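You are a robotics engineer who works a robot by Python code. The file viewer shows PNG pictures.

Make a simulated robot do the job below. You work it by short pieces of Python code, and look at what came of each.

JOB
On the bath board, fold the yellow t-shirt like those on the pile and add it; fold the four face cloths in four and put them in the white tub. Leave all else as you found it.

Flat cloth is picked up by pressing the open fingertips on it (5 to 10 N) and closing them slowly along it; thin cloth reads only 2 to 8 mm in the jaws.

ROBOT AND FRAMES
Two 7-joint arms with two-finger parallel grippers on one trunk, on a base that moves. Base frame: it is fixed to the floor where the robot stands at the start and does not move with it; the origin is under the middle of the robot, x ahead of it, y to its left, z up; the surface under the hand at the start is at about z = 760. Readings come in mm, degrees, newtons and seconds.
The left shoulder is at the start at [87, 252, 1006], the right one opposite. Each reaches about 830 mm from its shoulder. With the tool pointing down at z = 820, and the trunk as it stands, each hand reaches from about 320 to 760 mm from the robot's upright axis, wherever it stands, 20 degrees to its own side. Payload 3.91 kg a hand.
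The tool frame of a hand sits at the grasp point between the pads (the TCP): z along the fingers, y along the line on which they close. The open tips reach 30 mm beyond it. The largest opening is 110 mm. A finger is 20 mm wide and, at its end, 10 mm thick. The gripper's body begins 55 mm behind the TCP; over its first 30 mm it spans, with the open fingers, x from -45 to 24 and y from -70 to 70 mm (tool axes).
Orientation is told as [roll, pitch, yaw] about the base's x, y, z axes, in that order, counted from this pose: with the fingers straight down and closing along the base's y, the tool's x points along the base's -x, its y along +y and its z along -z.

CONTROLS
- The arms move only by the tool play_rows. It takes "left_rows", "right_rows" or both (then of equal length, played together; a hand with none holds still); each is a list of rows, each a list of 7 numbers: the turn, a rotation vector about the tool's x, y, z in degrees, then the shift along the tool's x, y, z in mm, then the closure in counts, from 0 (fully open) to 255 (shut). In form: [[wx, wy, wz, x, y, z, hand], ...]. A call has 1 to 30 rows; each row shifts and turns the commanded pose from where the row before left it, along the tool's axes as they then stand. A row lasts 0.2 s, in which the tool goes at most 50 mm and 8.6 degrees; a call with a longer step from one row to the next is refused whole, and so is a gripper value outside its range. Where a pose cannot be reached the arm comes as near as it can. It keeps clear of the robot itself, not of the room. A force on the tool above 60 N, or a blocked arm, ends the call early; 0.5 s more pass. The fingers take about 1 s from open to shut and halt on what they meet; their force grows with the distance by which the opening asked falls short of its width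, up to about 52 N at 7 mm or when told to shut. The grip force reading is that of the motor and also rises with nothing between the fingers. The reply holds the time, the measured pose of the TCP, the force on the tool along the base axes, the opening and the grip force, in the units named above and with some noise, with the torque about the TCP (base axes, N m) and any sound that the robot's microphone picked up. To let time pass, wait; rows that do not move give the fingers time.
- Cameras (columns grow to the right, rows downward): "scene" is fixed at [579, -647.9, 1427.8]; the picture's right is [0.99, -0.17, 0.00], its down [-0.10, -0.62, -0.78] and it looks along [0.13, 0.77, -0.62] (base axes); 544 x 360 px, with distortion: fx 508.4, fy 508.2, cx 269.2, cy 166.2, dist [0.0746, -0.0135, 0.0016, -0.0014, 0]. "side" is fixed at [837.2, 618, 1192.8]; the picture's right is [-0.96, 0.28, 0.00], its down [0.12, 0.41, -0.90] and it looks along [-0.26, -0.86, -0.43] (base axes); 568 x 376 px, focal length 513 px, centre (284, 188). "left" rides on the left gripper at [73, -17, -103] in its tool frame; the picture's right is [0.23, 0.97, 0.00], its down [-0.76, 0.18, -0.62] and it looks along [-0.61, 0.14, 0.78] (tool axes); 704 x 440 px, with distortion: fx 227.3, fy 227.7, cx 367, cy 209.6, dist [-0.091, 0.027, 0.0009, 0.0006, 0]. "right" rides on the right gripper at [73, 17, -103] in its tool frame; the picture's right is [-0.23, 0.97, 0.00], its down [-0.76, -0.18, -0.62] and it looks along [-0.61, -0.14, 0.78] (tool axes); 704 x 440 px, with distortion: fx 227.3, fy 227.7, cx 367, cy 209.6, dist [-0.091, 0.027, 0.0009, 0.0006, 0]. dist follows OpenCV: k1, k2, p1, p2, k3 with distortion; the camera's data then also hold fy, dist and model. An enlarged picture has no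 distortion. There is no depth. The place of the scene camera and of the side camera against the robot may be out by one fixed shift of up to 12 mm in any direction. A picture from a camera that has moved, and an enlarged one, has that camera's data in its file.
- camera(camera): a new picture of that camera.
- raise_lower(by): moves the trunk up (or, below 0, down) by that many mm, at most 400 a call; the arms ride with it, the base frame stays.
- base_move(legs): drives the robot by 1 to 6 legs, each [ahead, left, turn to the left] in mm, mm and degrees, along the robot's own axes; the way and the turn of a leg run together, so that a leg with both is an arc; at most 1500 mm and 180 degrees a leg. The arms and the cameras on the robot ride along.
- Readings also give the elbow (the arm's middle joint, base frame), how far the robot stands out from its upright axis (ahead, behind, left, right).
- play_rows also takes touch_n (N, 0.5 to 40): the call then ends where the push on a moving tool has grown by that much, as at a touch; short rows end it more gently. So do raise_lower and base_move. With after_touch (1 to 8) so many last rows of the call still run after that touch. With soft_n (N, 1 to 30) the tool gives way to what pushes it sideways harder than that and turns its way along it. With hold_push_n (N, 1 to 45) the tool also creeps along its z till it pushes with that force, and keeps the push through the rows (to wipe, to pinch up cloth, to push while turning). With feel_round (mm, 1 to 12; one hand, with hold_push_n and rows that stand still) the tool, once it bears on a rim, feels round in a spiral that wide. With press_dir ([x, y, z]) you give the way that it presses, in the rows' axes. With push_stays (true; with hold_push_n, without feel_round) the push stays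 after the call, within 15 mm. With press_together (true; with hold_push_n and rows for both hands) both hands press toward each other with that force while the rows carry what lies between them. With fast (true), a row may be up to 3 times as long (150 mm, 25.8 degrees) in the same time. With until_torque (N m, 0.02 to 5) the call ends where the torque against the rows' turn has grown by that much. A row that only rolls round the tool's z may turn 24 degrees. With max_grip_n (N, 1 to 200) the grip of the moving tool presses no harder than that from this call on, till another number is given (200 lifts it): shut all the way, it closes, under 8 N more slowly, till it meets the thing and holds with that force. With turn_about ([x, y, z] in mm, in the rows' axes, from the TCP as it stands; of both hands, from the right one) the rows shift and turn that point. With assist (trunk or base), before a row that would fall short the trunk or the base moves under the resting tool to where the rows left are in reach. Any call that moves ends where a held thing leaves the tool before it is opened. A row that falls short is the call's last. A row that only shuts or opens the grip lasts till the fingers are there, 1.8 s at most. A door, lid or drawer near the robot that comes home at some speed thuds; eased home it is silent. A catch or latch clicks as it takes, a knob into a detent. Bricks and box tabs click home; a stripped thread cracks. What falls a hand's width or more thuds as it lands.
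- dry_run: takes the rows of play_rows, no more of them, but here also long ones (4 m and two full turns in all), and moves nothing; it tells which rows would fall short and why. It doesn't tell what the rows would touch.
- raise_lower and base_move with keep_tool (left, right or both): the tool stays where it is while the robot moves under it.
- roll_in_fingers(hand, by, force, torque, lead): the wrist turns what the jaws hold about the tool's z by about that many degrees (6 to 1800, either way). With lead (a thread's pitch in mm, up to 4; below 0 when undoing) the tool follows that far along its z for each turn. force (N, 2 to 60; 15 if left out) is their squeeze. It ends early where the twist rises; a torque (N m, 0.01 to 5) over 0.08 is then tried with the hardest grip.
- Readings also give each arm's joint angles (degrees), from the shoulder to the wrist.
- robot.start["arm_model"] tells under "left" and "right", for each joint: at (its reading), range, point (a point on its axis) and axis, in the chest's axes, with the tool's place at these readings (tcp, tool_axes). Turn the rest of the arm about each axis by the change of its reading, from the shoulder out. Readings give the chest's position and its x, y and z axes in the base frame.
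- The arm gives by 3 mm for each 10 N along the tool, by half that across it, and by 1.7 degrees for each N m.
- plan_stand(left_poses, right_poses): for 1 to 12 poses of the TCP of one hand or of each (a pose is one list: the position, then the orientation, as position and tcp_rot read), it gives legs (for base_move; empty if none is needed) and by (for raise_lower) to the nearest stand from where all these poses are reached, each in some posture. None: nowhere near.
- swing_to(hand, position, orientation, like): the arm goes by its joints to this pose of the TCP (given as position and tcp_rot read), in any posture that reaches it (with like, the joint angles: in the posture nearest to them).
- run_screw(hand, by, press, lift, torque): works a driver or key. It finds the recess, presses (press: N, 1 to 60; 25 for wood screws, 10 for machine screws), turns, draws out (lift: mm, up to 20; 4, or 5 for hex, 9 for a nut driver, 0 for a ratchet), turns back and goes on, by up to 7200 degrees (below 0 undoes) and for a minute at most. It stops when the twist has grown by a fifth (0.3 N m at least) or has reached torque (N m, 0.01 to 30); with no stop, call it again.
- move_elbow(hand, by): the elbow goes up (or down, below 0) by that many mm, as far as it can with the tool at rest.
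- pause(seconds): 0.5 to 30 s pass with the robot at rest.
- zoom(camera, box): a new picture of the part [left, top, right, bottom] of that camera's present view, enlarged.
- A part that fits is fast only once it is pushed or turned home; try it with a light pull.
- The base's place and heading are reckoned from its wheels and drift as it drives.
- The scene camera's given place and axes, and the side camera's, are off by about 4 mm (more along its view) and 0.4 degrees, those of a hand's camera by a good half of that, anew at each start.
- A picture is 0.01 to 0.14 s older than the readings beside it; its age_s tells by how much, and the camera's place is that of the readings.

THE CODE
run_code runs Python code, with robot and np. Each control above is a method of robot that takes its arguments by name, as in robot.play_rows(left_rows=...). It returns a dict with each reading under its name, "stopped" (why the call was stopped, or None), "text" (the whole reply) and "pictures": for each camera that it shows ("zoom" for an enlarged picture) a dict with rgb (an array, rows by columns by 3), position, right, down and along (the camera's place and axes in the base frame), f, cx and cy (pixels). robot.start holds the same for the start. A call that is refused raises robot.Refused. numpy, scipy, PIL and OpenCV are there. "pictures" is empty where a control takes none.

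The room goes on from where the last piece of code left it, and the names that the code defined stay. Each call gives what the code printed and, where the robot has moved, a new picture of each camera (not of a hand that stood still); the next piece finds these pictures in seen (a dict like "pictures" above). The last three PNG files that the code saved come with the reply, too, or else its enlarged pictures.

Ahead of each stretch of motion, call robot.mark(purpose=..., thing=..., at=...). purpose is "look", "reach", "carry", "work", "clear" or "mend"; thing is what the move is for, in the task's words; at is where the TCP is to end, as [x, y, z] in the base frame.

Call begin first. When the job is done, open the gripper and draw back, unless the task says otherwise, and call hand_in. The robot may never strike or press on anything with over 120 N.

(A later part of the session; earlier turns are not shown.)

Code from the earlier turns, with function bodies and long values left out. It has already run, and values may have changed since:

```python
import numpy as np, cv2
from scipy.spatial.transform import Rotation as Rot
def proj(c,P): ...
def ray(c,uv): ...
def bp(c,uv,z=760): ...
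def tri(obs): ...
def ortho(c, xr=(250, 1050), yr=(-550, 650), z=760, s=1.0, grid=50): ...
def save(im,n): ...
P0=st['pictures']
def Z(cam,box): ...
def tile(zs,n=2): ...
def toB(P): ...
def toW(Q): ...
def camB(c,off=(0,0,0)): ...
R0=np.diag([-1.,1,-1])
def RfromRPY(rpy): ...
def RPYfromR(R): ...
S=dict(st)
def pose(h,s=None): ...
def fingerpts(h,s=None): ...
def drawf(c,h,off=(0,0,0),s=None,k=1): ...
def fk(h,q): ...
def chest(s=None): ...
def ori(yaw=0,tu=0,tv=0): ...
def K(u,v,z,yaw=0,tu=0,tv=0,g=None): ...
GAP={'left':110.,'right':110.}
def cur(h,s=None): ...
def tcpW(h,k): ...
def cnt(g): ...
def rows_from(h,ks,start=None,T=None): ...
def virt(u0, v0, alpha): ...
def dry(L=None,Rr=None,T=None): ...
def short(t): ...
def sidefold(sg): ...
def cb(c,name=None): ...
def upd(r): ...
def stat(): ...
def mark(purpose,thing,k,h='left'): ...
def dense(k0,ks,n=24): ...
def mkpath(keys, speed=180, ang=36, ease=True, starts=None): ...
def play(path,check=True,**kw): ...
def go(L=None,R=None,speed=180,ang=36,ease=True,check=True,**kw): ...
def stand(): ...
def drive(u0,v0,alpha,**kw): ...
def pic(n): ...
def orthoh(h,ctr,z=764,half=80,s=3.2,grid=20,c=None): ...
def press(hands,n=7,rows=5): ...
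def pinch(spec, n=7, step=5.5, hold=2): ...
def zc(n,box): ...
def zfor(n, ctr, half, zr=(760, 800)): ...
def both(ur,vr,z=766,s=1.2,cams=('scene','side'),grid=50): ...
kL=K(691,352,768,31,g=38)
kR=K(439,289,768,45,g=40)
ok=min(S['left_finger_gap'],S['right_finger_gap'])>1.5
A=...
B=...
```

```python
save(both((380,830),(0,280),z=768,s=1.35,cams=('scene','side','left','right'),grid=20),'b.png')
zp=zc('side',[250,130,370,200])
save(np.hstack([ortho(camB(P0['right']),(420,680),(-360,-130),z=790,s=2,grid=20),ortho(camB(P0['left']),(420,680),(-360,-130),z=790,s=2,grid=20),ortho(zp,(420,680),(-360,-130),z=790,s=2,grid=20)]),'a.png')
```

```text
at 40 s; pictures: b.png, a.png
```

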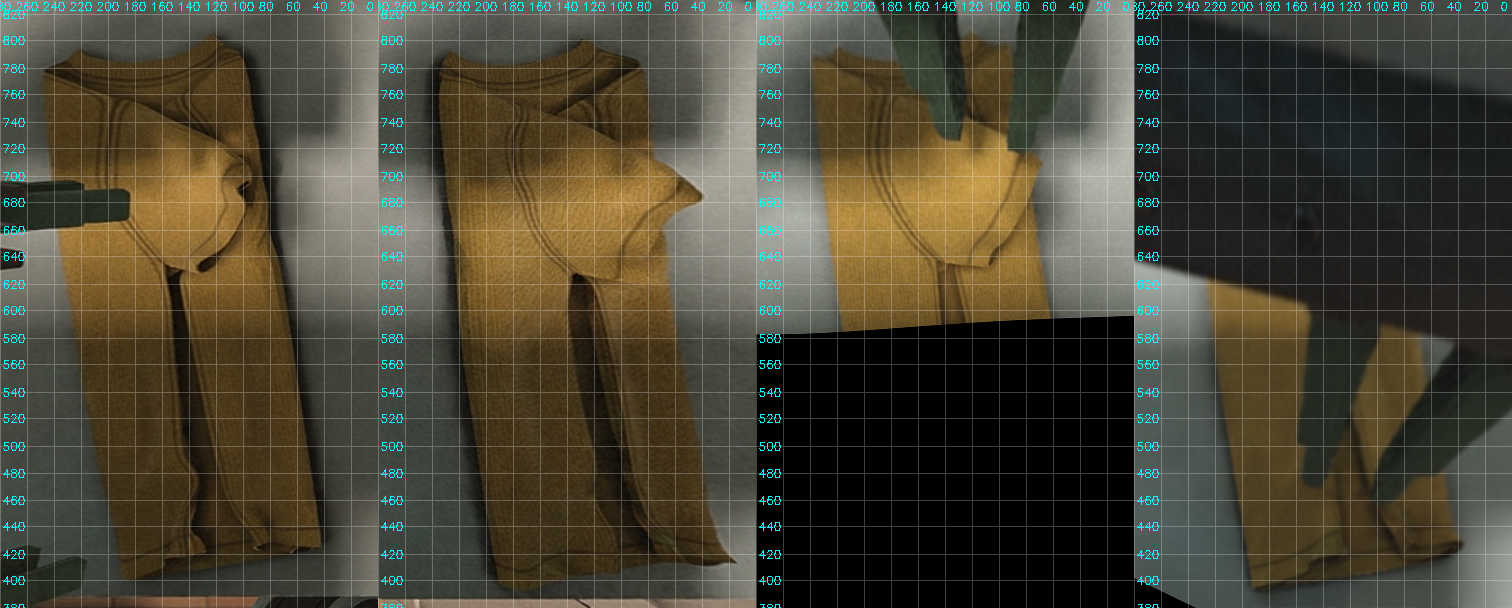

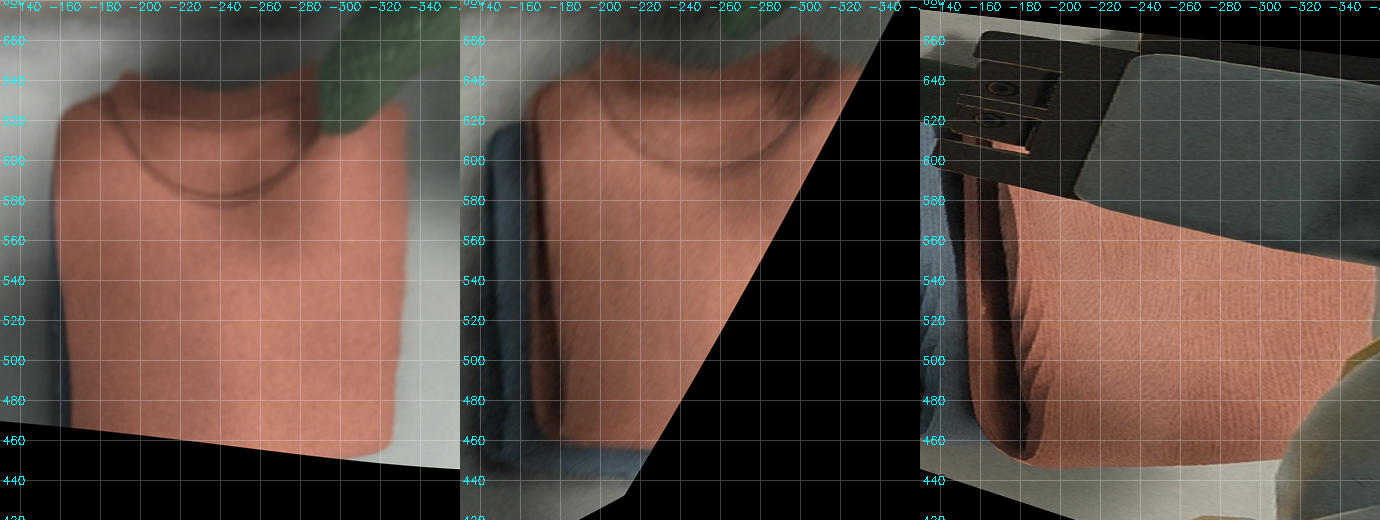

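```python
def frame(o,ang):
    a=np.array([np.cos(np.radians(ang)),np.sin(np.radians(ang))]);b=np.array([-a[1],a[0]])
    Rz=Rot.from_euler('z',ang,degrees=True).as_matrix()
    def F(s,d,z,yaw=0,ts=0,td=0,g=None):
        # first lean about the frame's long axis (td), then about its cross axis (ts)
        p=np.array(o)+s*a+d*b
        R=Rz@Rot.from_euler('y',-ts,degrees=True).as_matrix()@Rot.from_euler('x',td,degrees=True).as_matrix()@Rot.from_euler('z',yaw,degrees=True).as_matrix()@R0
        return dict(p=np.array([p[0],p[1],z],float),R=R,g=g)
    return F
F=frame((410,113),8.5)
def half(sg,yaw,td,te):
    ks=[F(372,sg*52,830,yaw,0,-sg*td),F(372,sg*52,766,yaw,0,-sg*td)]
    for th in(30,60,90,120,150,175):
        t=np.radians(th);ks.append(F(193+166*np.cos(t),sg*52,770+145*np.sin(t)+th/180*12,yaw,te*th/175,-sg*td))
    return ks
for stand_ in((82,65,8.5),(82,130,0),(82,200,-10),(70,130,0)):
    T=virt(*stand_)
    for td,te in((25,20),(35,35),(25,40)):
        L=[K(600,300,860,-60)]+half(1,-90,td,te);Rr=[K(560,30,860,40)]+half(-1,90,td,te)
        print(stand_,td,te,short(dry(L,Rr,T)))
```

```text
(82, 65, 8.5) 25 20 left hand would fall short: row 1, 2, 3, 4, 5, 6, 7, 8, 9 (row 1: joint 7 at its end (1 is at the shoulder); short by 29.0 mm and 14.0 degrees | right hand would fall short: row 9 (row 9: joint 4 at its end (1 is at the shoulder); short by 58.0 mm and 2.0 degrees
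(82, 65, 8.5) 35 35 left hand would fall short: row 1, 2, 3, 4, 5, 6, 7, 8, 9 (row 1: joint 7 at its end (1 is at the shoulder); short by 29.0 mm and 14.0 degrees | right hand would fall short: row 8, 9 (row 8: joint 4 at its end (1 is at the shoulder); short by 44.0 mm and 3.0 degrees
(82, 65, 8.5) 25 40 left hand would fall short: row 1, 2, 3, 4, 5, 6, 7, 8, 9 (row 1: joint 7 at its end (1 is at the shoulder); short by 29.0 mm and 14.0 degrees | right hand would fall short: row 8, 9 (row 8: joint 4 at its end (1 is at the shoulder); short by 50.0 mm and 4.0 degrees
(82, 130, 0) 25 20 left hand would fall short: row 1, 2, 3, 4, 5, 6, 7, 8, 9 (row 1: joint 7 at its end (1 is at the shoulder); short by 4.0 mm and 2.0 degrees | right hand would fall short: row 3, 9 (row 3: the arm is stretched; short by 37.0 mm and 0.0 degrees
(82, 130, 0) 35 35 left hand would fall short: row 1, 2, 3, 4, 5, 6, 7, 8, 9 (row 1: joint 7 at its end (1 is at the shoulder); short by 4.0 mm and 2.0 degrees | right hand would fall short: row 3, 8, 9 (row 3: the arm is stretched; short by 21.0 mm and 0.0 degrees
(82, 130, 0) 25 40 left hand would fall short: row 1, 2, 3, 4, 5, 6, 7, 8, 9 (row 1: joint 7 at its end (1 is at the shoulder); short by 4.0 mm and 2.0 degrees | right hand would fall short: row 3, 8, 9 (row 3: the arm is stretched; short by 37.0 mm and 0.0 degrees
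(82, 200, -10) 25 20 left hand would fall short: row 2, 3, 4, 5, 6, 8, 9 (row 2: joint 7 at its end (1 is at the shoulder); short by 143.0 mm and 26.0 degrees | right hand would fall short: row 2, 3, 4 (row 2: the arm is stretched; short by 33.0 mm and 9.0 degrees
(82, 200, -10) 35 35 left hand would fall short: row 2, 3, 4, 5, 6, 8, 9 (row 2: joint 7 at its end (1 is at the shoulder); short by 143.0 mm and 32.0 degrees | right hand would fall short: row 2, 3, 4, 9 (row 2: the arm is stretched; short by 32.0 mm and 8.0 degrees
(82, 200, -10) 25 40 left hand would fall short: row 2, 3, 4, 5, 6, 8, 9 (row 2: joint 7 at its end (1 is at the shoulder); short by 143.0 mm and 26.0 degrees | right hand would fall short: row 2, 3, 4, 8, 9 (row 2: the arm is stretched; short by 33.0 mm and 9.0 degrees
(70, 130, 0) 25 20 left hand would fall short: row 1, 2, 3, 4, 5, 6, 7, 9 (row 1: joint 7 at its end (1 is at the shoulder); short by 9.0 mm and 4.0 degrees | right hand would fall short: row 2, 3, 9 (row 2: the arm is stretched; short by 14.0 mm and 4.0 degrees
(70, 130, 0) 35 35 left hand would fall short: row 1, 2, 3, 4, 5, 6, 7, 8, 9 (row 1: joint 7 at its end (1 is at the shoulder); short by 9.0 mm and 4.0 degrees | right hand would fall short: row 2, 3, 8, 9 (row 2: the arm is stretched; short by 10.0 mm and 3.0 degrees
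(70, 130, 0) 25 40 left hand would fall short: row 1, 2, 3, 4, 5, 6, 7, 8, 9 (row 1: joint 7 at its end (1 is at the shoulder); short by 9.0 mm and 4.0 degrees | right hand would fall short: row 2, 3, 8, 9 (row 2: the arm is stretched; short by 14.0 mm and 4.0 degrees
at 40 s; pictures: scene, side
```

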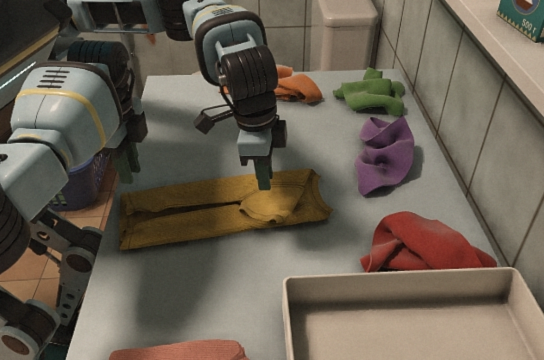

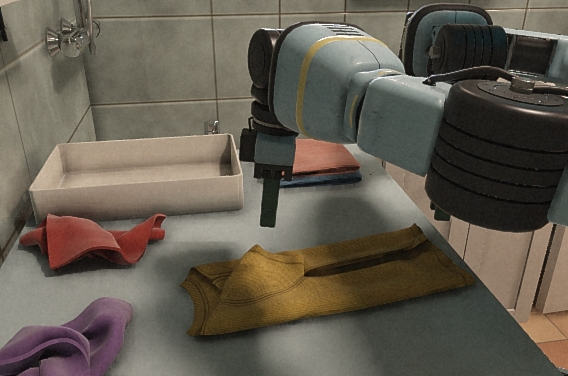

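```python
for stand_ in((82,65,8.5),(70,65,8.5),(75,90,6)):
    T=virt(*stand_)
    for td,te,yl,yr in((30,0,90,-90),(30,12,90,-90),(30,22,90,-90),(30,12,90,90),(38,12,90,-90)):
        L=[K(600,300,860,40)]+half(1,yl,td,te);Rr=[K(560,30,860,yr/2)]+half(-1,yr,td,te)
        print(stand_,td,te,yl,yr,short(dry(L,Rr,T)))
```

```text
(82, 65, 8.5) 30 0 90 -90 every row is in reach
(82, 65, 8.5) 30 12 90 -90 left hand would fall short: row 9 (row 9: joint 4 at its end (1 is at the shoulder); short by 11.0 mm and 0.0 degrees | right hand would fall short: row 8, 9 (row 8: joint 1, 7 at its end (1 is at the shoulder); short by 30.0 mm and 1.0 degrees
(82, 65, 8.5) 30 22 90 -90 left hand would fall short: row 8, 9 (row 8: joint 4 at its end (1 is at the shoulder); short by 6.0 mm and 0.0 degrees | right hand would fall short: row 8, 9 (row 8: joint 4, 7 at its end (1 is at the shoulder); short by 9.0 mm and 1.0 degrees
(82, 65, 8.5) 30 12 90 90 left hand would fall short: row 9 (row 9: joint 4 at its end (1 is at the shoulder); short by 11.0 mm and 0.0 degrees | right hand would fall short: row 9 (row 9: joint 4 at its end (1 is at the shoulder); short by 20.0 mm and 1.0 degrees
(82, 65, 8.5) 38 12 90 -90 left hand would fall short: row 9 (row 9: joint 4 at its end (1 is at the shoulder); short by 21.0 mm and 1.0 degrees | right hand would fall short: row 9 (row 9: joint 4 at its end (1 is at the shoulder); short by 29.0 mm and 1.0 degrees
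(70, 65, 8.5) 30 0 90 -90 every row is in reach
(70, 65, 8.5) 30 12 90 -90 every row is in reach
(70, 65, 8.5) 30 22 90 -90 left hand would fall short: row 9 (row 9: joint 4 at its end (1 is at the shoulder); short by 50.0 mm and 3.0 degrees | right hand would fall short: row 9 (row 9: joint 4, 7 at its end (1 is at the shoulder); short by 58.0 mm and 3.0 degrees
(70, 65, 8.5) 30 12 90 90 every row is in reach
(70, 65, 8.5) 38 12 90 -90 every row is in reach
(75, 90, 6) 30 0 90 -90 every row is in reach
(75, 90, 6) 30 12 90 -90 left hand would fall short: row 9 (row 9: joint 4 at its end (1 is at the shoulder); short by 8.0 mm and 0.0 degrees
(75, 90, 6) 30 22 90 -90 left hand would fall short: row 8, 9 (row 8: joint 4 at its end (1 is at the shoulder); short by 4.0 mm and 0.0 degrees | right hand would fall short: row 9 (row 9: joint 4, 7 at its end (1 is at the shoulder); short by 64.0 mm and 4.0 degrees
(75, 90, 6) 30 12 90 90 left hand would fall short: row 9 (row 9: joint 4 at its end (1 is at the shoulder); short by 8.0 mm and 0.0 degrees
(75, 90, 6) 38 12 90 -90 left hand would fall short: row 9 (row 9: joint 4 at its end (1 is at the shoulder); short by 22.0 mm and 1.0 degrees
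at 40 s; pictures: scene, side
```

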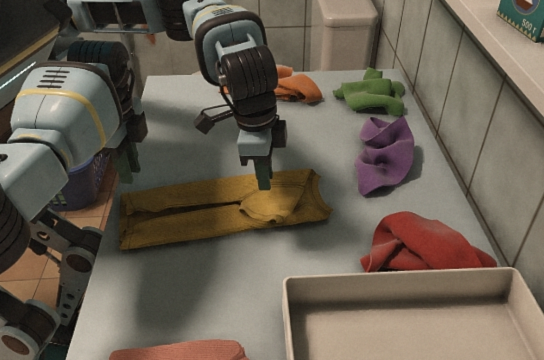

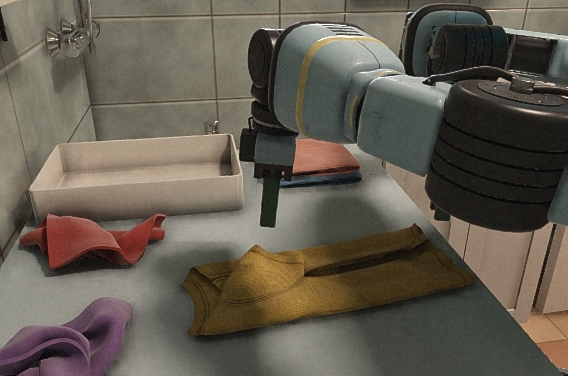

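```python
k=K(746,150,778,11,g=77)
mark('work','yellow t-shirt',k,'left')
go(L=[K(735,145,830,8,2,0,g=70),K(746,150,795,11,g=77),k],speed=130)
press(['left'],n=2.5,rows=3);stat()
def spread(h,dg,d,n=2.5,N=4):
    g0=GAP[h];R=pose(h)[1];sh=R.T@toW([d[0],d[1],0])*dg/2/N
    rows=[[0,0,0]+[float(x) for x in sh]+[cnt(g0+dg*i/N)] for i in range(1,N+1)];GAP[h]=g0+dg
    return upd(robot.play_rows(**{h+'_rows':rows},**({'hold_push_n':n} if n else {})))
spread('left',25,(-.19,.98));stat()
go(L=[K(735,170,860,11,2,0,g=90)],speed=150)
save(both((380,830),(0,280),z=768,s=1.35,cams=('scene','side','left'),grid=20),'b.png')
```

```text
t 42.9 stopped None
l tip [746.  149.9 774.3] z-axis [-0.  0. -1.] gap 76.6 gf 0.0 F [-0.1, 0.1, 0.3] q [125, 1, -92, 36, -88, 88, -117]
r tip [440.3 140.4 849.9] z-axis [ 0.03 -0.   -1.  ] gap 20.2 gf 0.0 F [0.0, -0.1, -0.2] q [130, 19, -83, 116, 96, -96, 94]
t 44.1 stopped None
l tip [743.7 162.5 771.4] z-axis [-0.  0. -1.] gap 102.2 gf 0.1 F [-0.2, -0.6, 1.0] q [125, 5, -92, 42, -88, 88, -114]
r tip [440.2 140.4 850. ] z-axis [ 0.03 -0.   -1.  ] gap 20.2 gf 0.0 F [0.0, 0.0, -0.2] q [130, 19, -83, 116, 96, -96, 94]
at 45 s; pictures: scene, left, side, b.png
```

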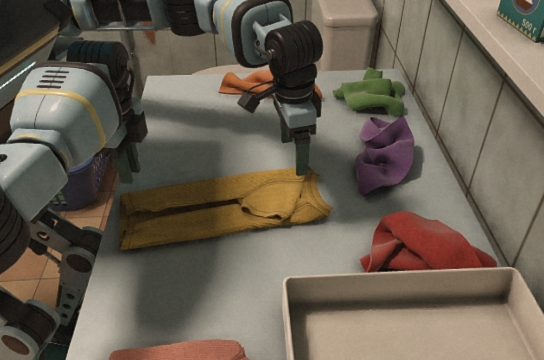

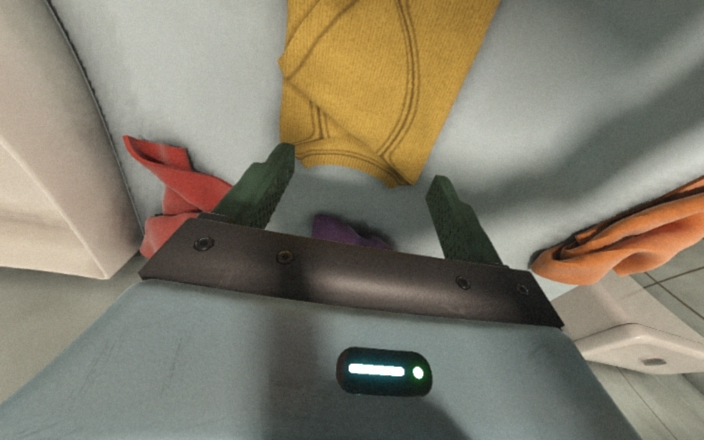

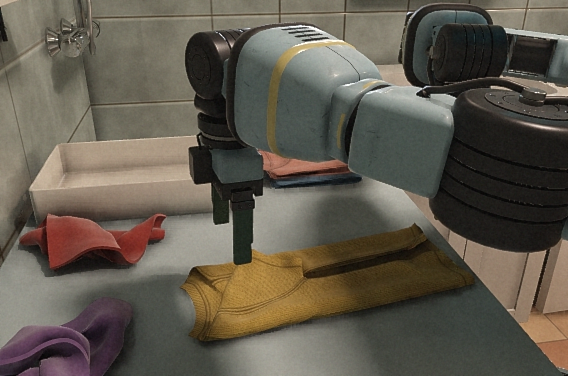

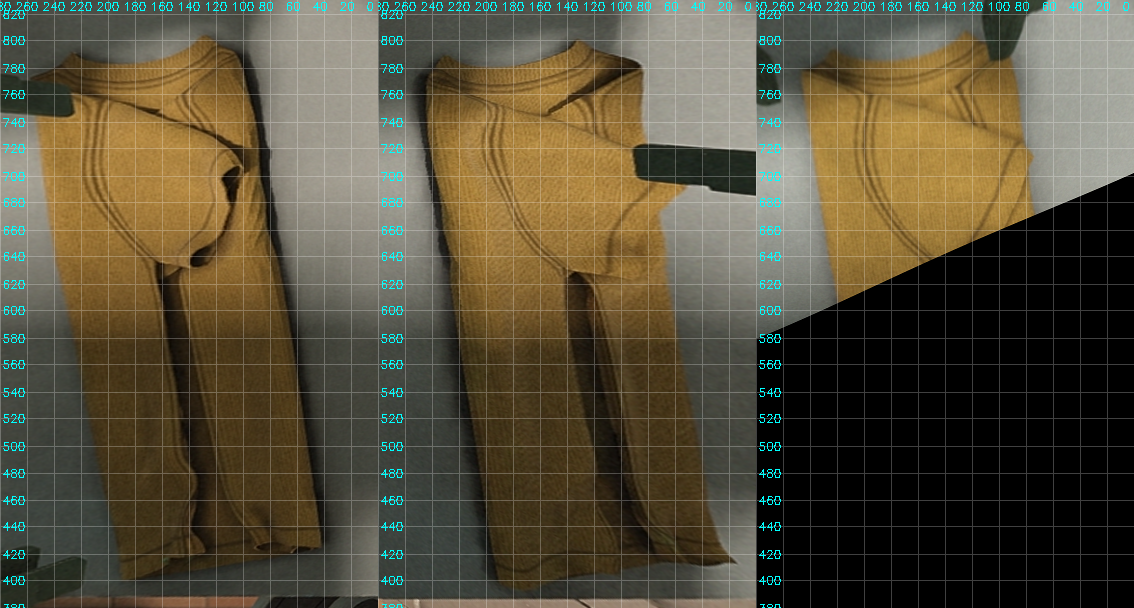

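```python
F=frame((411,114),9)
gL=F(370,54,805,90,0,-24,g=28);gR=F(370,-54,805,90,0,24,g=28)
mark('reach','yellow t-shirt',gL,'left')
drive(74,62,9);stat()
print(short(dry([F(330,110,860,60,0,-10)]+half(1,90,24,10),[F(240,-60,860,45,0,10)]+half(-1,90,24,10))))
go(L=[F(335,110,855,55,0,-12,g=55),gL],R=[F(240,-60,855,40,0,12,g=24),gR],speed=220,ang=40);stat()
save(np.hstack([orthoh('left',(770,205),z=766),orthoh('right',(780,135),z=766)]),'a.png')
```

```text
stand [73.  60.9  8.3] None
t 48.0 stopped None
l tip [725.9 257.8 859.1] z-axis [ 0.03  0.01 -1.  ] gap 90.2 gf 0.0 F [0.0, 0.1, 0.1] q [132, 9, -90, 50, -87, 94, -110]
r tip [475.5  99.5 850.2] z-axis [ 0.03  0.01 -1.  ] gap 20.2 gf 0.1 F [-0.3, 0.1, 0.1] q [130, 19, -83, 116, 96, -96, 94]
every row is in reach
t 51.1 stopped None
l tip [767.7 223.8 805.6] z-axis [ 0.06 -0.4  -0.91] gap 27.2 gf 0.1 F [0.0, 0.0, 0.2] q [123, 6, -82, 33, -77, 82, -64]
r tip [785.2 117.9 805.1] z-axis [-0.06  0.4  -0.91] gap 26.2 gf 0.1 F [0.0, 0.2, -0.3] q [121, 2, -72, 28, 94, -85, -67]
at 51 s; pictures: scene, right, left, side, a.png
```

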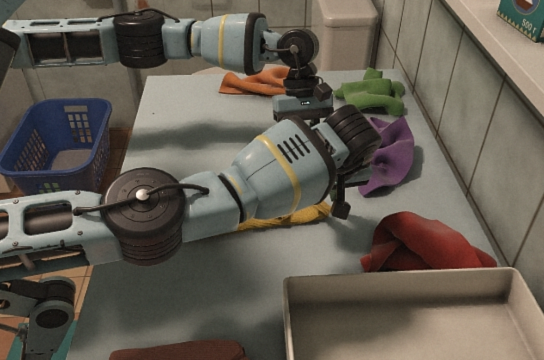

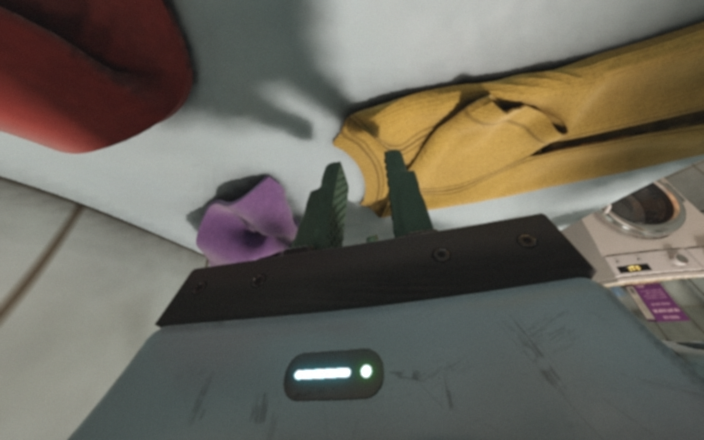

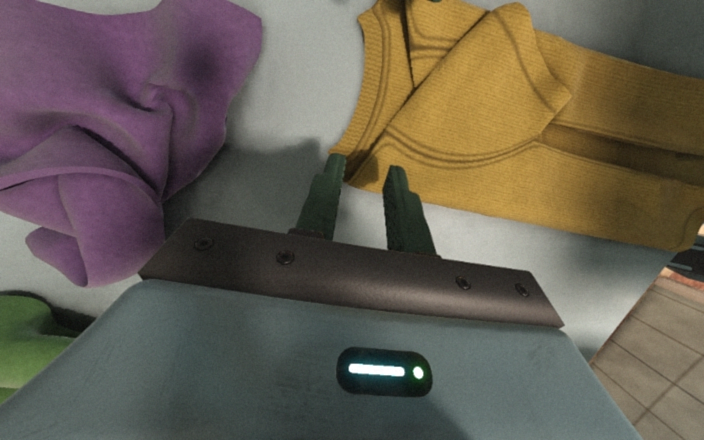

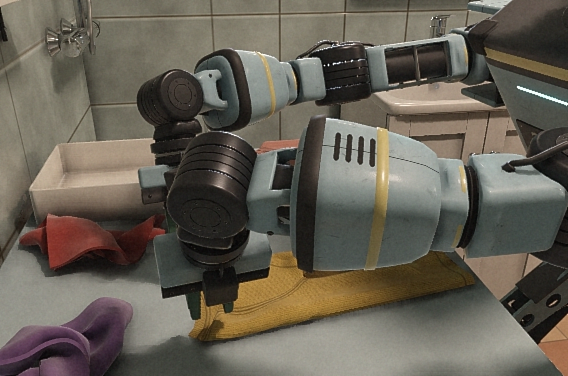

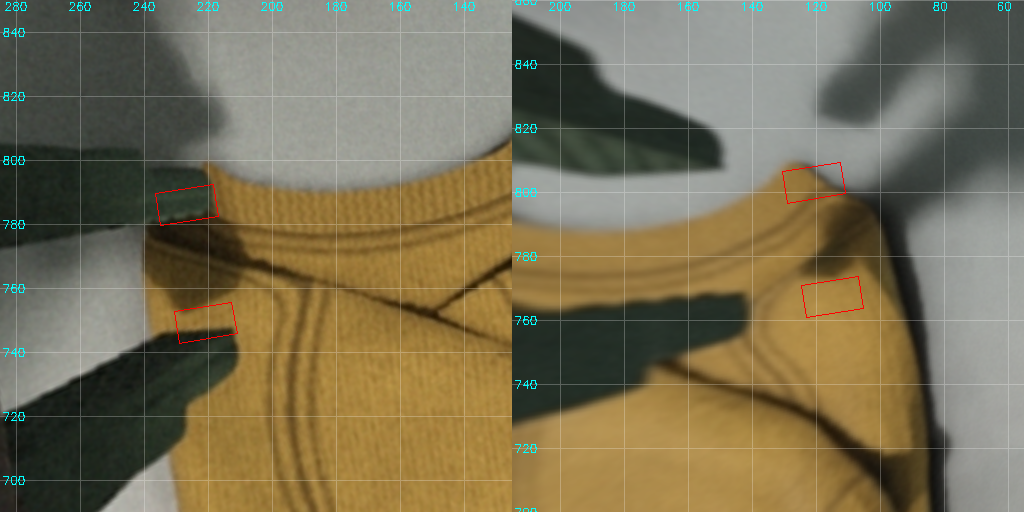

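```python
def at(k,u,v,z): k=dict(k);k['p']=np.array([u,v,z],float);return k
kL=at(F(0,0,0,90,-2.5,-24,g=28),767,218,774);kR=at(F(0,0,0,90,-2.5,24,g=28),776,118,772)
mark('reach','yellow t-shirt',kL,'left')
go(L=[at(kL,767,219,788),kL],R=[at(kR,777,118,788),kR],speed=80)
press(['left','right'],n=7,rows=5);stat()
r=pinch({'left':(-.988,-.156),'right':(-.988,-.156)},step=4.7);stat()
save(tile([Z('left',[260,70,480,208]),Z('right',[260,70,480,208]),Z('side',[150,270,280,356])]),'a.png')
```

```text
t 53.4 stopped None
l tip [767.3 217.8 772. ] z-axis [ 0.03 -0.41 -0.91] gap 27.2 gf 0.6 F [-0.8, 1.6, 7.0] q [121, 0, -82, 21, -76, 82, -70]
r tip [775.8 119.  773. ] z-axis [-0.1   0.4  -0.91] gap 26.2 gf 0.0 F [1.0, -0.9, 6.3] q [118, 1, -71, 26, 93, -84, -67]
t 55.2 stopped None
l tip [754.7 213.9 772.7] z-axis [ 0.03 -0.41 -0.91] gap 2.8 gf 5.6 F [1.8, 0.7, 7.7] q [120, 7, -82, 36, -77, 80, -62]
r tip [763.1 118.6 772.9] z-axis [-0.1   0.4  -0.91] gap 3.2 gf 7.2 F [2.4, -0.2, 7.9] q [116, 6, -71, 38, 93, -84, -61]
at 55 s; pictures: scene, right, left, side, a.png
```

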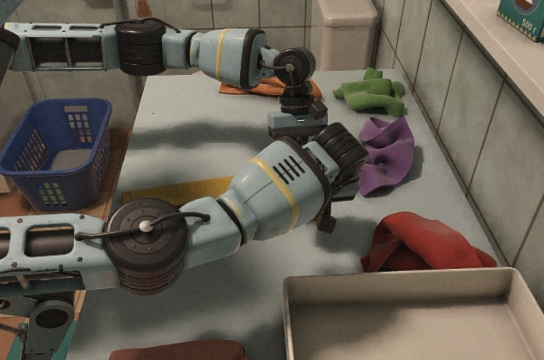

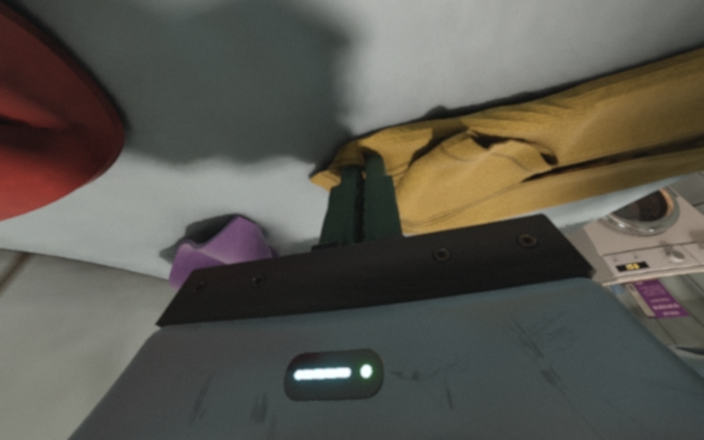

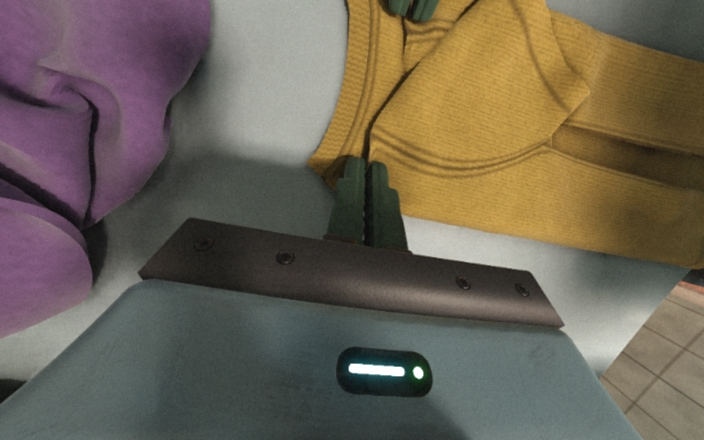

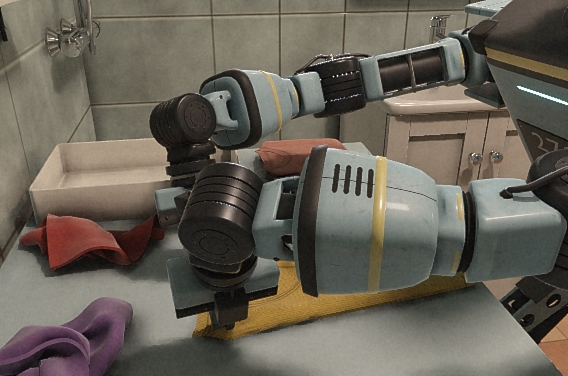

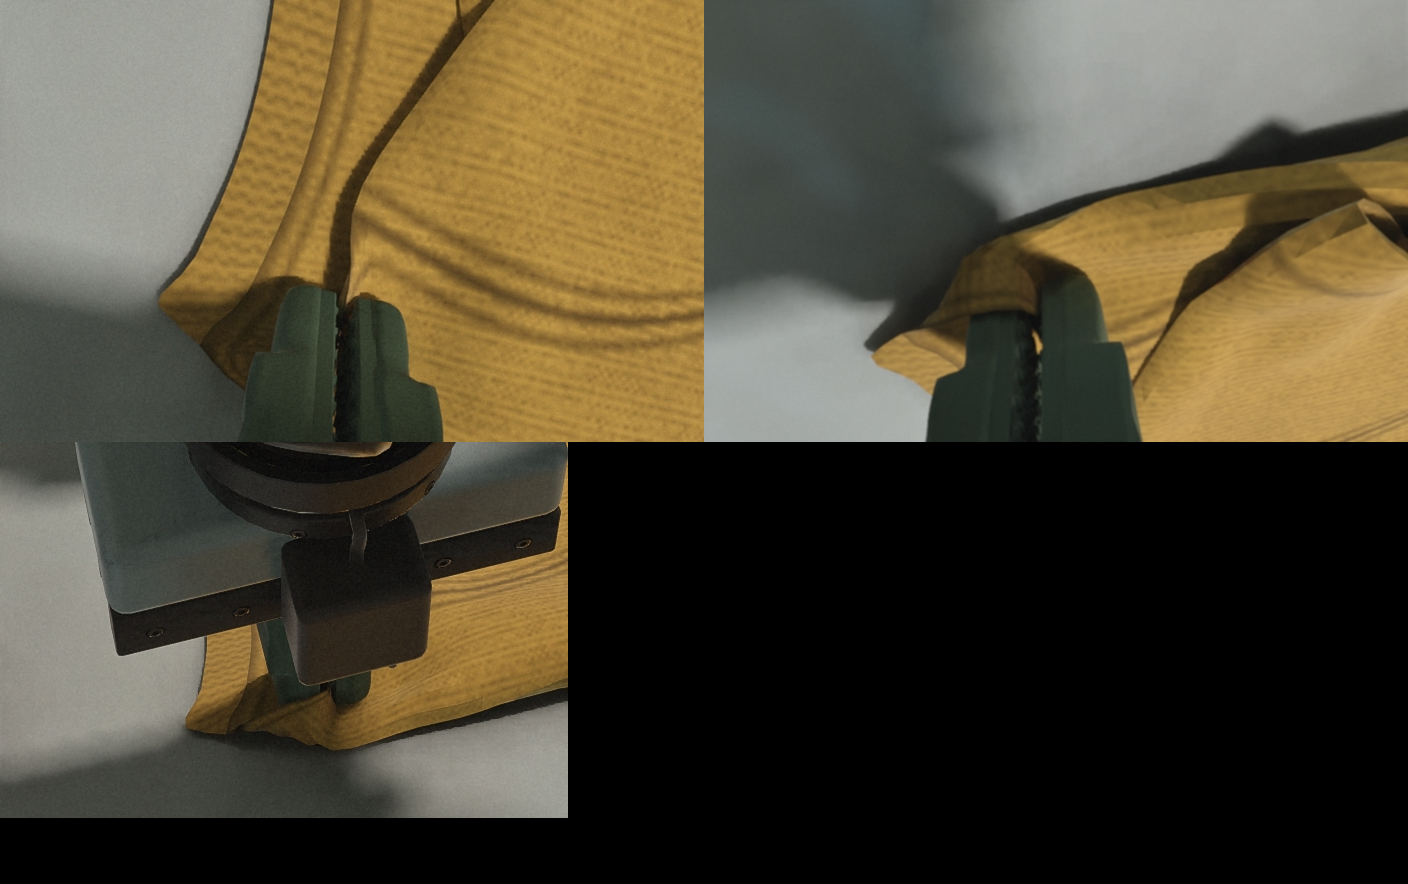

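```python
def arc(s0,s1,d,ths,yaw,td,te,z0=772,z1=786,hf=0.88):
    c=(s0+s1)/2;Rr=(s0-s1)/2
    return [F(c+Rr*np.cos(np.radians(t))*(1-0.06*abs(np.sin(np.radians(2*t)))),d,z0+hf*Rr*np.sin(np.radians(t))+t/180*(z1-z0),yaw,-2.5+(te+2.5)*t/180,td) for t in ths]
mark('work','yellow t-shirt',F(36,45,786,90,10,-24),'left')
go(L=arc(355,38,46,(15,35,55),90,-24,10),R=arc(349,32,-52,(15,35,55),90,24,10),speed=120);stat()
save(tile([Z('left',[200,0,560,225]),Z('right',[200,50,560,275]),Z('side',[150,200,420,376]),Z('scene',[130,110,370,268])]),'a.png')
```

```text
t 57.1 stopped None
l tip [682.2 203.3 885.9] z-axis [ 0.08 -0.4  -0.91] gap 1.8 gf 52.0 F [0.0, -0.1, 0.1] q [128, 23, -80, 74, -77, 82, -38]
r tip [691.7 105.1 887. ] z-axis [-0.05  0.41 -0.91] gap 1.8 gf 51.9 F [0.0, 0.3, -0.5] q [121, 21, -68, 74, 95, -89, -38]
at 57 s; pictures: scene, right, left, side, a.png
```

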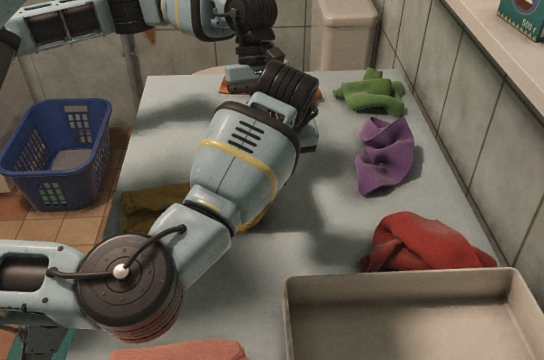

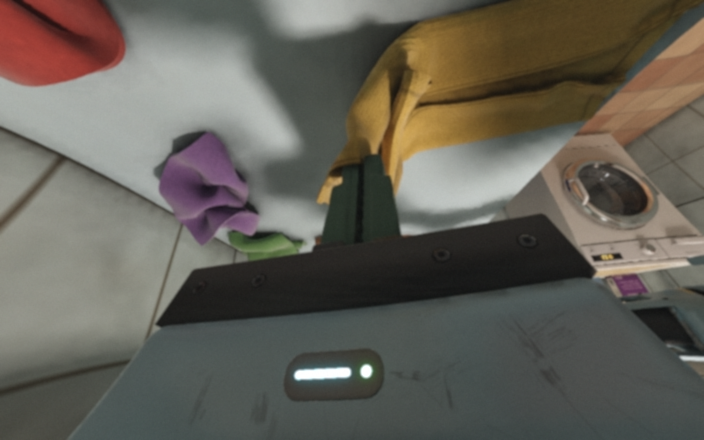

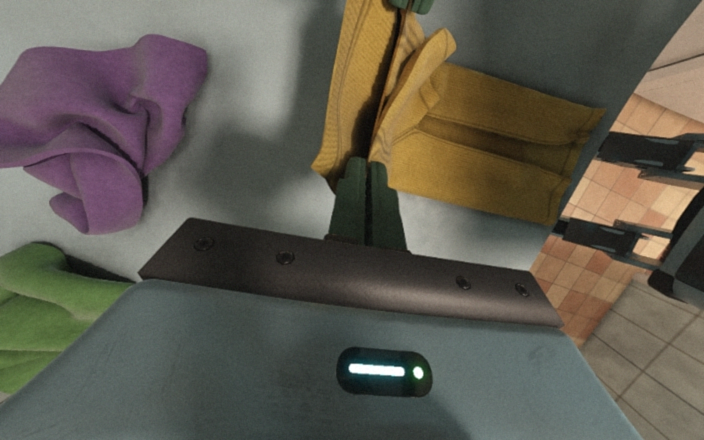

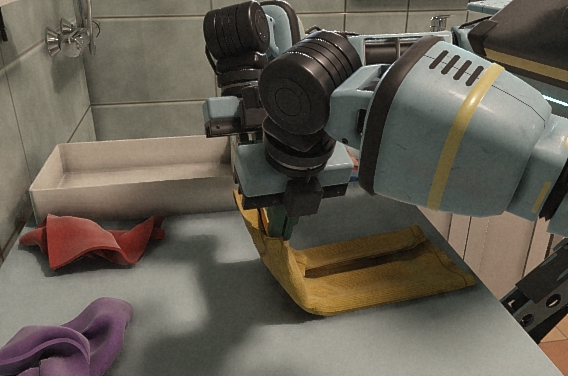

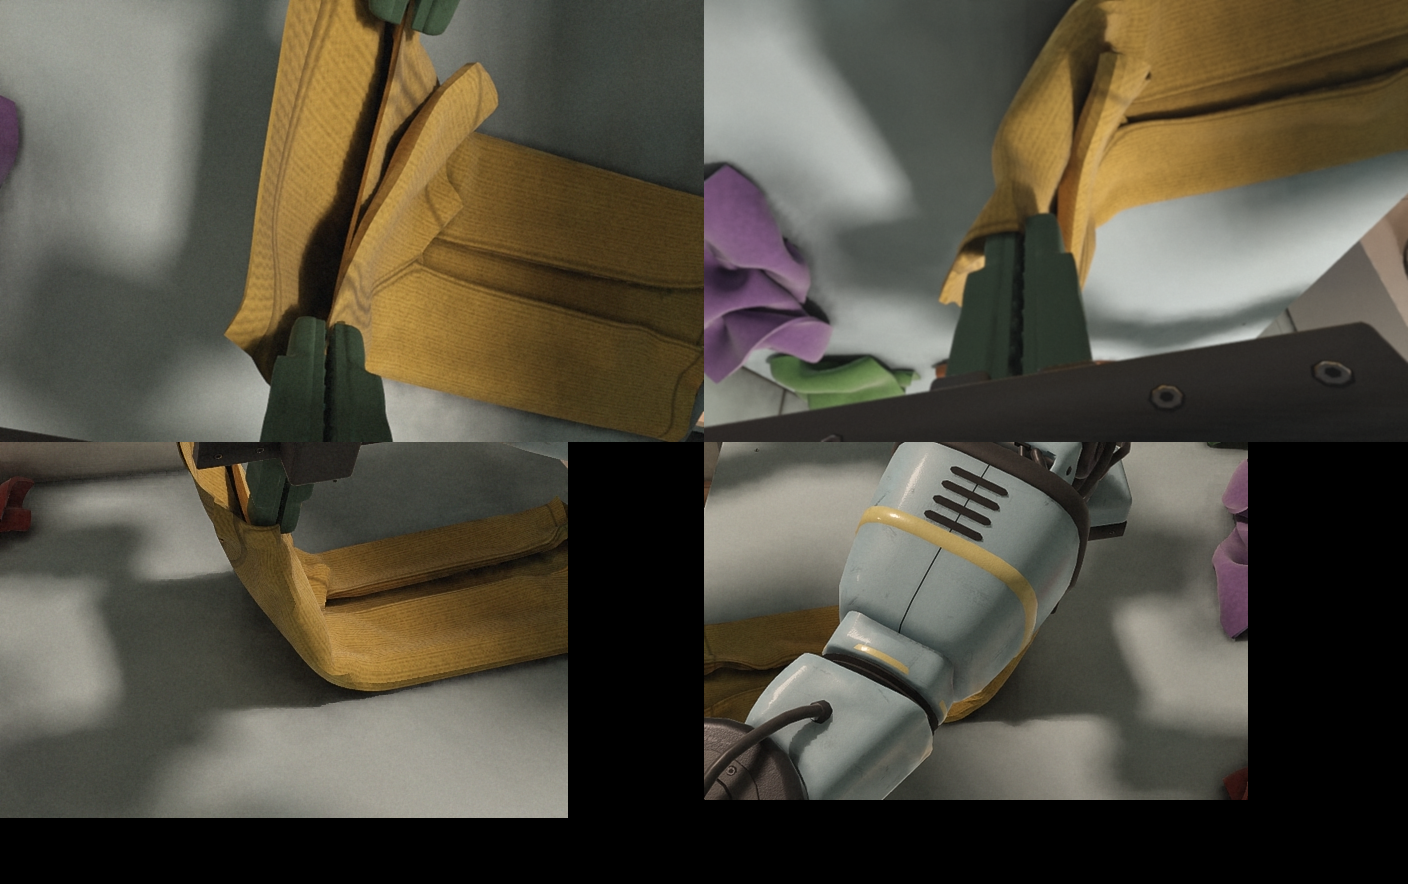

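```python
go(L=[F(237,46,915,90,5,-24)],R=[F(231,-52,915,90,5,24)],speed=120,ease=False)
r=upd(robot.base_move(legs=[[-80,0,0]]));print(stand());stat()
def toF(p,o=(411,114),ang=9):
    a=np.array([np.cos(np.radians(ang)),np.sin(np.radians(ang))]);q=p[:2]-np.array(o);return np.round([q@a,q@np.array([-a[1],a[0]]),p[2]],1)
print(toF(cur('left')['p']),toF(cur('right')['p']))
def tail(s1,d,yaw,td,te):
    return [F(s1+72,d,888,yaw,te*.45,td),F(s1+28,d,848,yaw,te*.75,td),F(s1+6,d,812,yaw,te*.95,td),F(s1,d,792,yaw,te,td)]
for te in(45,38,30,20):
    t=dry(tail(38,46,90,-22,te),tail(32,-52,90,22,te));print(te,short(t))
    if t.startswith('every'):break
go(L=tail(38,46,90,-22,te),R=tail(32,-52,90,22,te),speed=110);stat()
save(tile([Z('left',[200,0,560,225]),Z('right',[200,50,560,275]),Z('side',[260,180,500,340]),Z('scene',[90,130,290,262])]),'a.png')
```

```text
(np.float64(-4.52624891543226), np.float64(51.63325547314974), 8.6)
t 60.1 stopped None
l tip [558.3 185.3 914.4] z-axis [ 0.15 -0.39 -0.91] gap 1.8 gf 52.1 F [-0.1, 0.0, 0.0] q [130, 29, -78, 90, -79, 80, -29]
r tip [567.6  87.4 914.3] z-axis [ 0.01  0.41 -0.91] gap 1.8 gf 52.3 F [0.1, 0.3, -0.4] q [122, 26, -66, 90, 94, -89, -28]
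[156.6  47.3 914.4] [150.5 -50.7 914.3]
45 every row is in reach
t 62.8 stopped None
l tip [440.2 165.7 792.3] z-axis [ 0.71 -0.27 -0.66] gap 1.8 gf 51.5 F [-0.3, -0.2, 0.0] q [116, 38, -98, 142, -154, 78, 12]
r tip [450.4  68.  792.2] z-axis [ 0.59  0.47 -0.66] gap 1.8 gf 52.0 F [0.1, -0.2, -0.6] q [103, 39, -86, 143, 25, -81, 3]
at 63 s; pictures: scene, right, left, side, a.png
```

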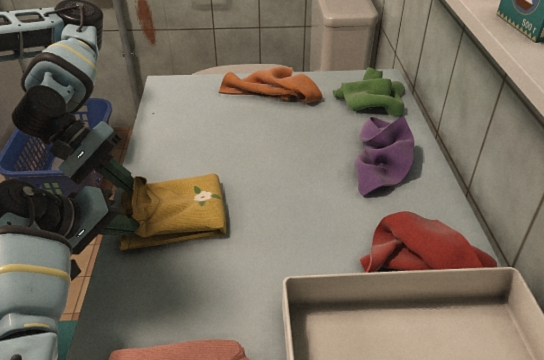

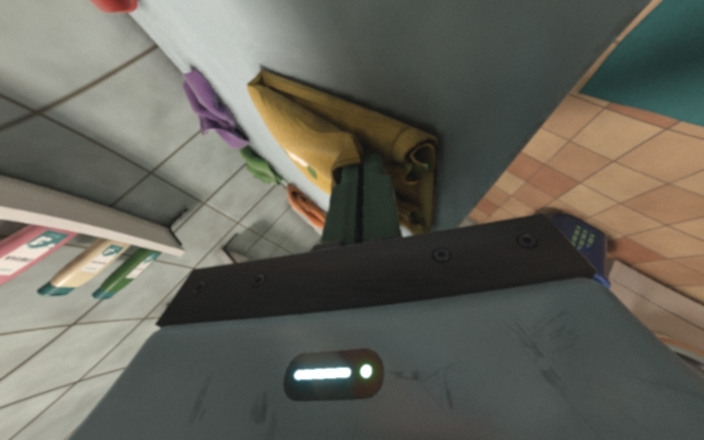

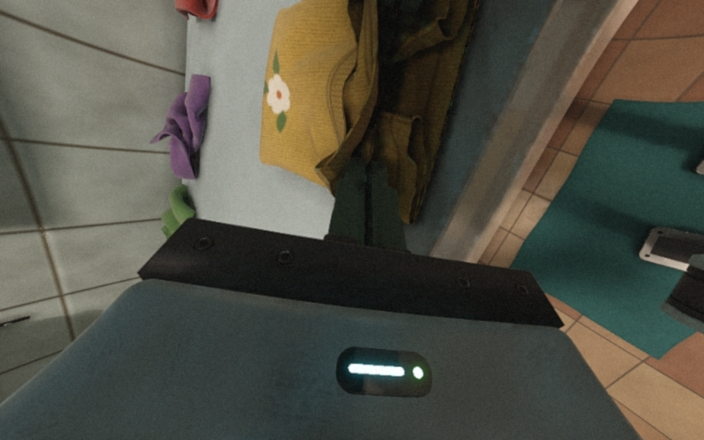

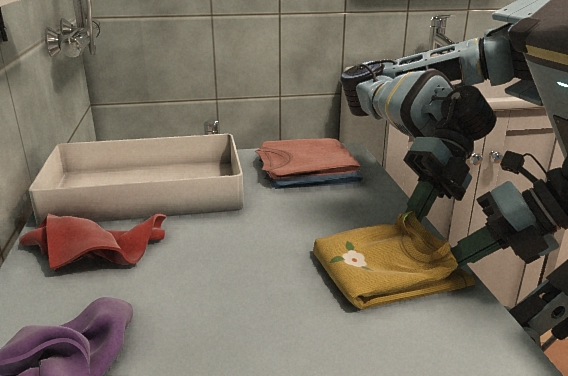

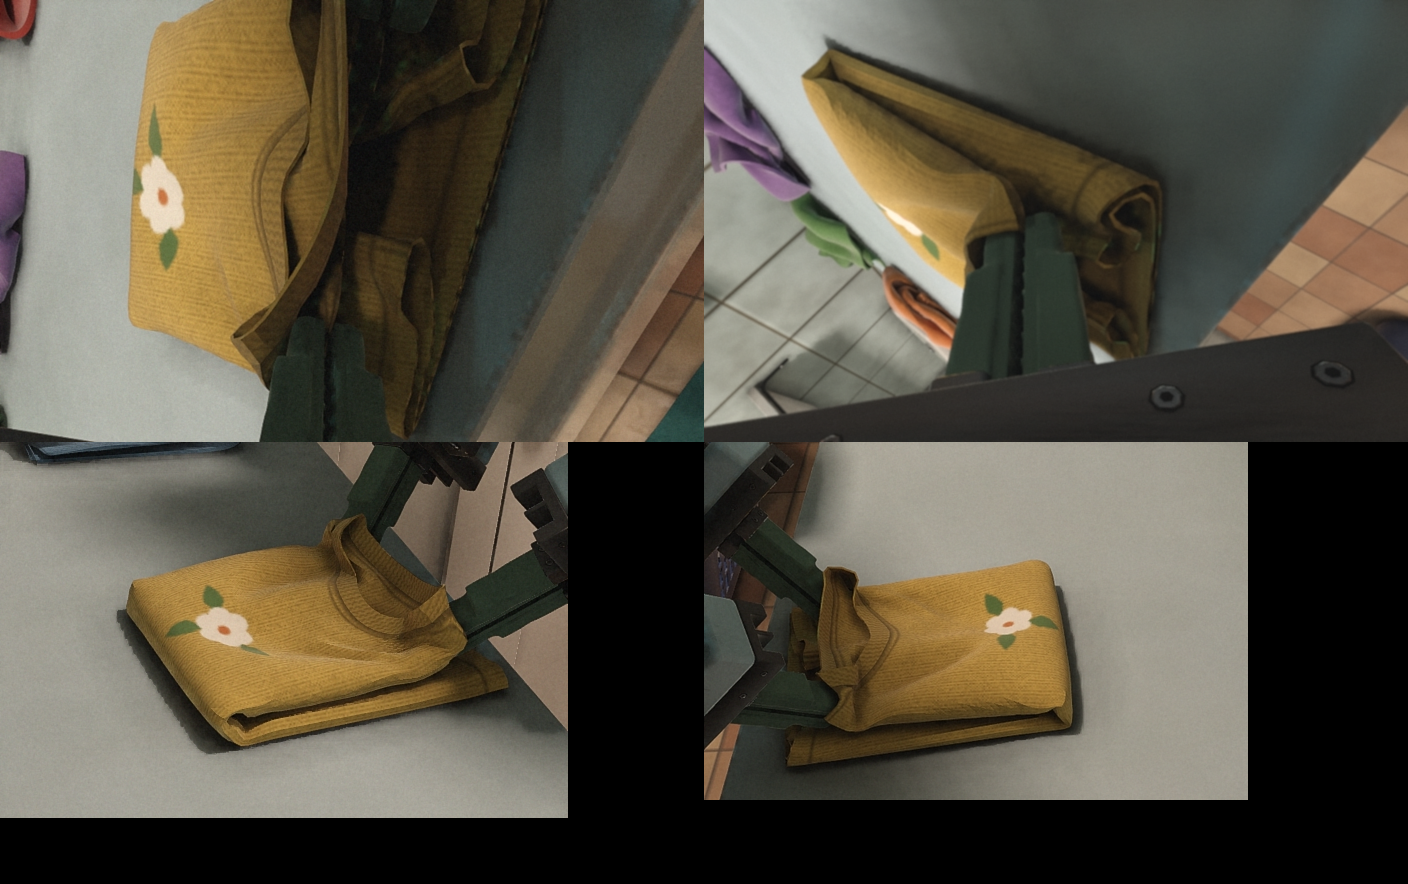

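```python
save(np.hstack([both((380,660),(0,260),z=768,s=1.5,grid=20),both((380,660),(0,260),z=790,s=1.5,grid=20)]),'b.png')
```

```text
at 63 s; pictures: b.png
```

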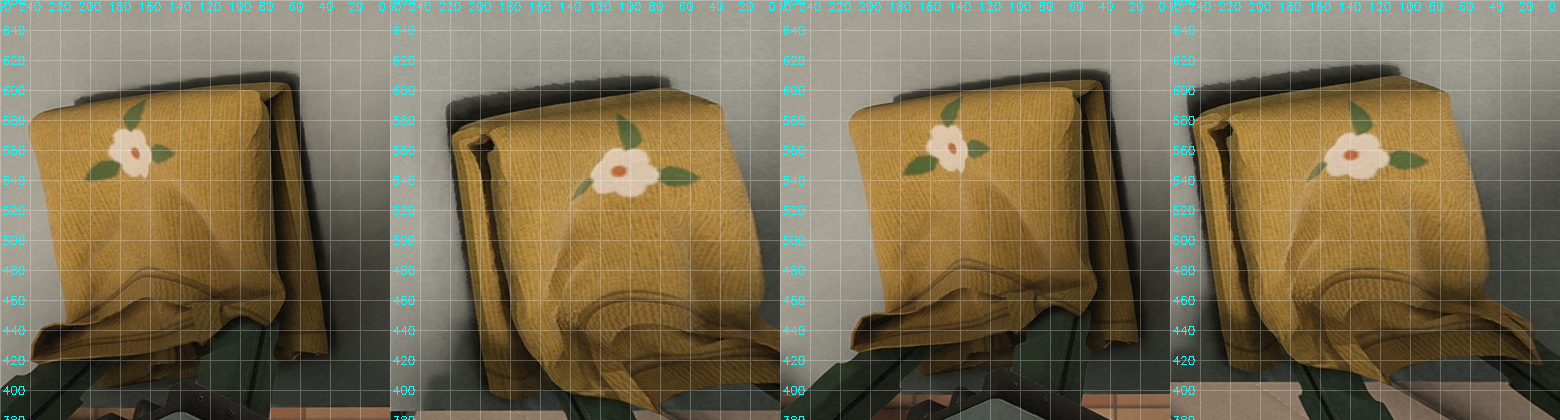

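```python
L=[F(38,54,792,90,45,-22,g=0),F(36,55,796,90,44,-22,g=16)];Rr=[F(32,-61,792,90,45,22,g=0),F(30,-62,796,90,44,22,g=16)]
mark('clear','yellow t-shirt',F(-5,75,850,90,25,-22),'left')
go(L=L[:1],R=Rr[:1],speed=50,ease=False)
go(L=L[1:],R=Rr[1:],speed=50,ease=False)
go(L=[F(16,62,812,90,38,-22,g=16),F(-8,78,850,90,24,-22,g=20)],R=[F(10,-69,812,90,38,22,g=16),F(-12,-85,850,90,24,22,g=20)],speed=100,ang=30);stat()
save(tile([Z('side',[280,190,500,336]),Z('scene',[90,140,270,259])]),'a.png')
save(both((380,660),(0,260),z=785,s=1.5,grid=20,cams=('scene','side','left')),'b.png')
```

```text
Traceback (most recent call last):
  File "code33", line 6, in <module>
    go(L=[F(16,62,812,90,38,-22,g=16),F(-8,78,850,90,24,-22,g=20)],R=[F(10,-69,812,90,38,22,g=16),F(-12,-85,850,90,24,22,g=20)],speed=100,ang=30);stat()
    ~~^^^^^^^^^^^^^^^^^^^^^^^^^^^^^^^^^^^^^^^^^^^^^^^^^^^^^^^^^^^^^^^^^^^^^^^^^^^^^^^^^^^^^^^^^^^^^^^^^^^^^^^^^^^^^^^^^^^^^^^^^^^^^^^^^^^^^^^^^^^
  File "code12", line 58, in go
    return play(mkpath(keys,speed,ang,ease),check,**kw)
  File "code12", line 48, in play
    if not t.startswith('every'): raise RuntimeError('DRY: '+t[:700])
                                  ^^^^^^^^^^^^^^^^^^^^^^^^^^^^^^^^^^^
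RuntimeError: DRY: left hand would fall short: row 2 (row 2: joint 4 at its end (1 is at the shoulder); short by 15.0 mm and 3.0 degrees; another posture of the arm reaches the last pose; with assist the robot looks for a place from which the rows are in reach)
right hand would fall short: row 1, 2 (row 1: joint 4 at its end (1 is at the shoulder); short by 6.0 mm and 1.0 degrees; another posture of the arm reaches the last pose; with assist the robot looks for a place from which the rows are in reach)
at 65 s; pictures: scene, right, left, side
```

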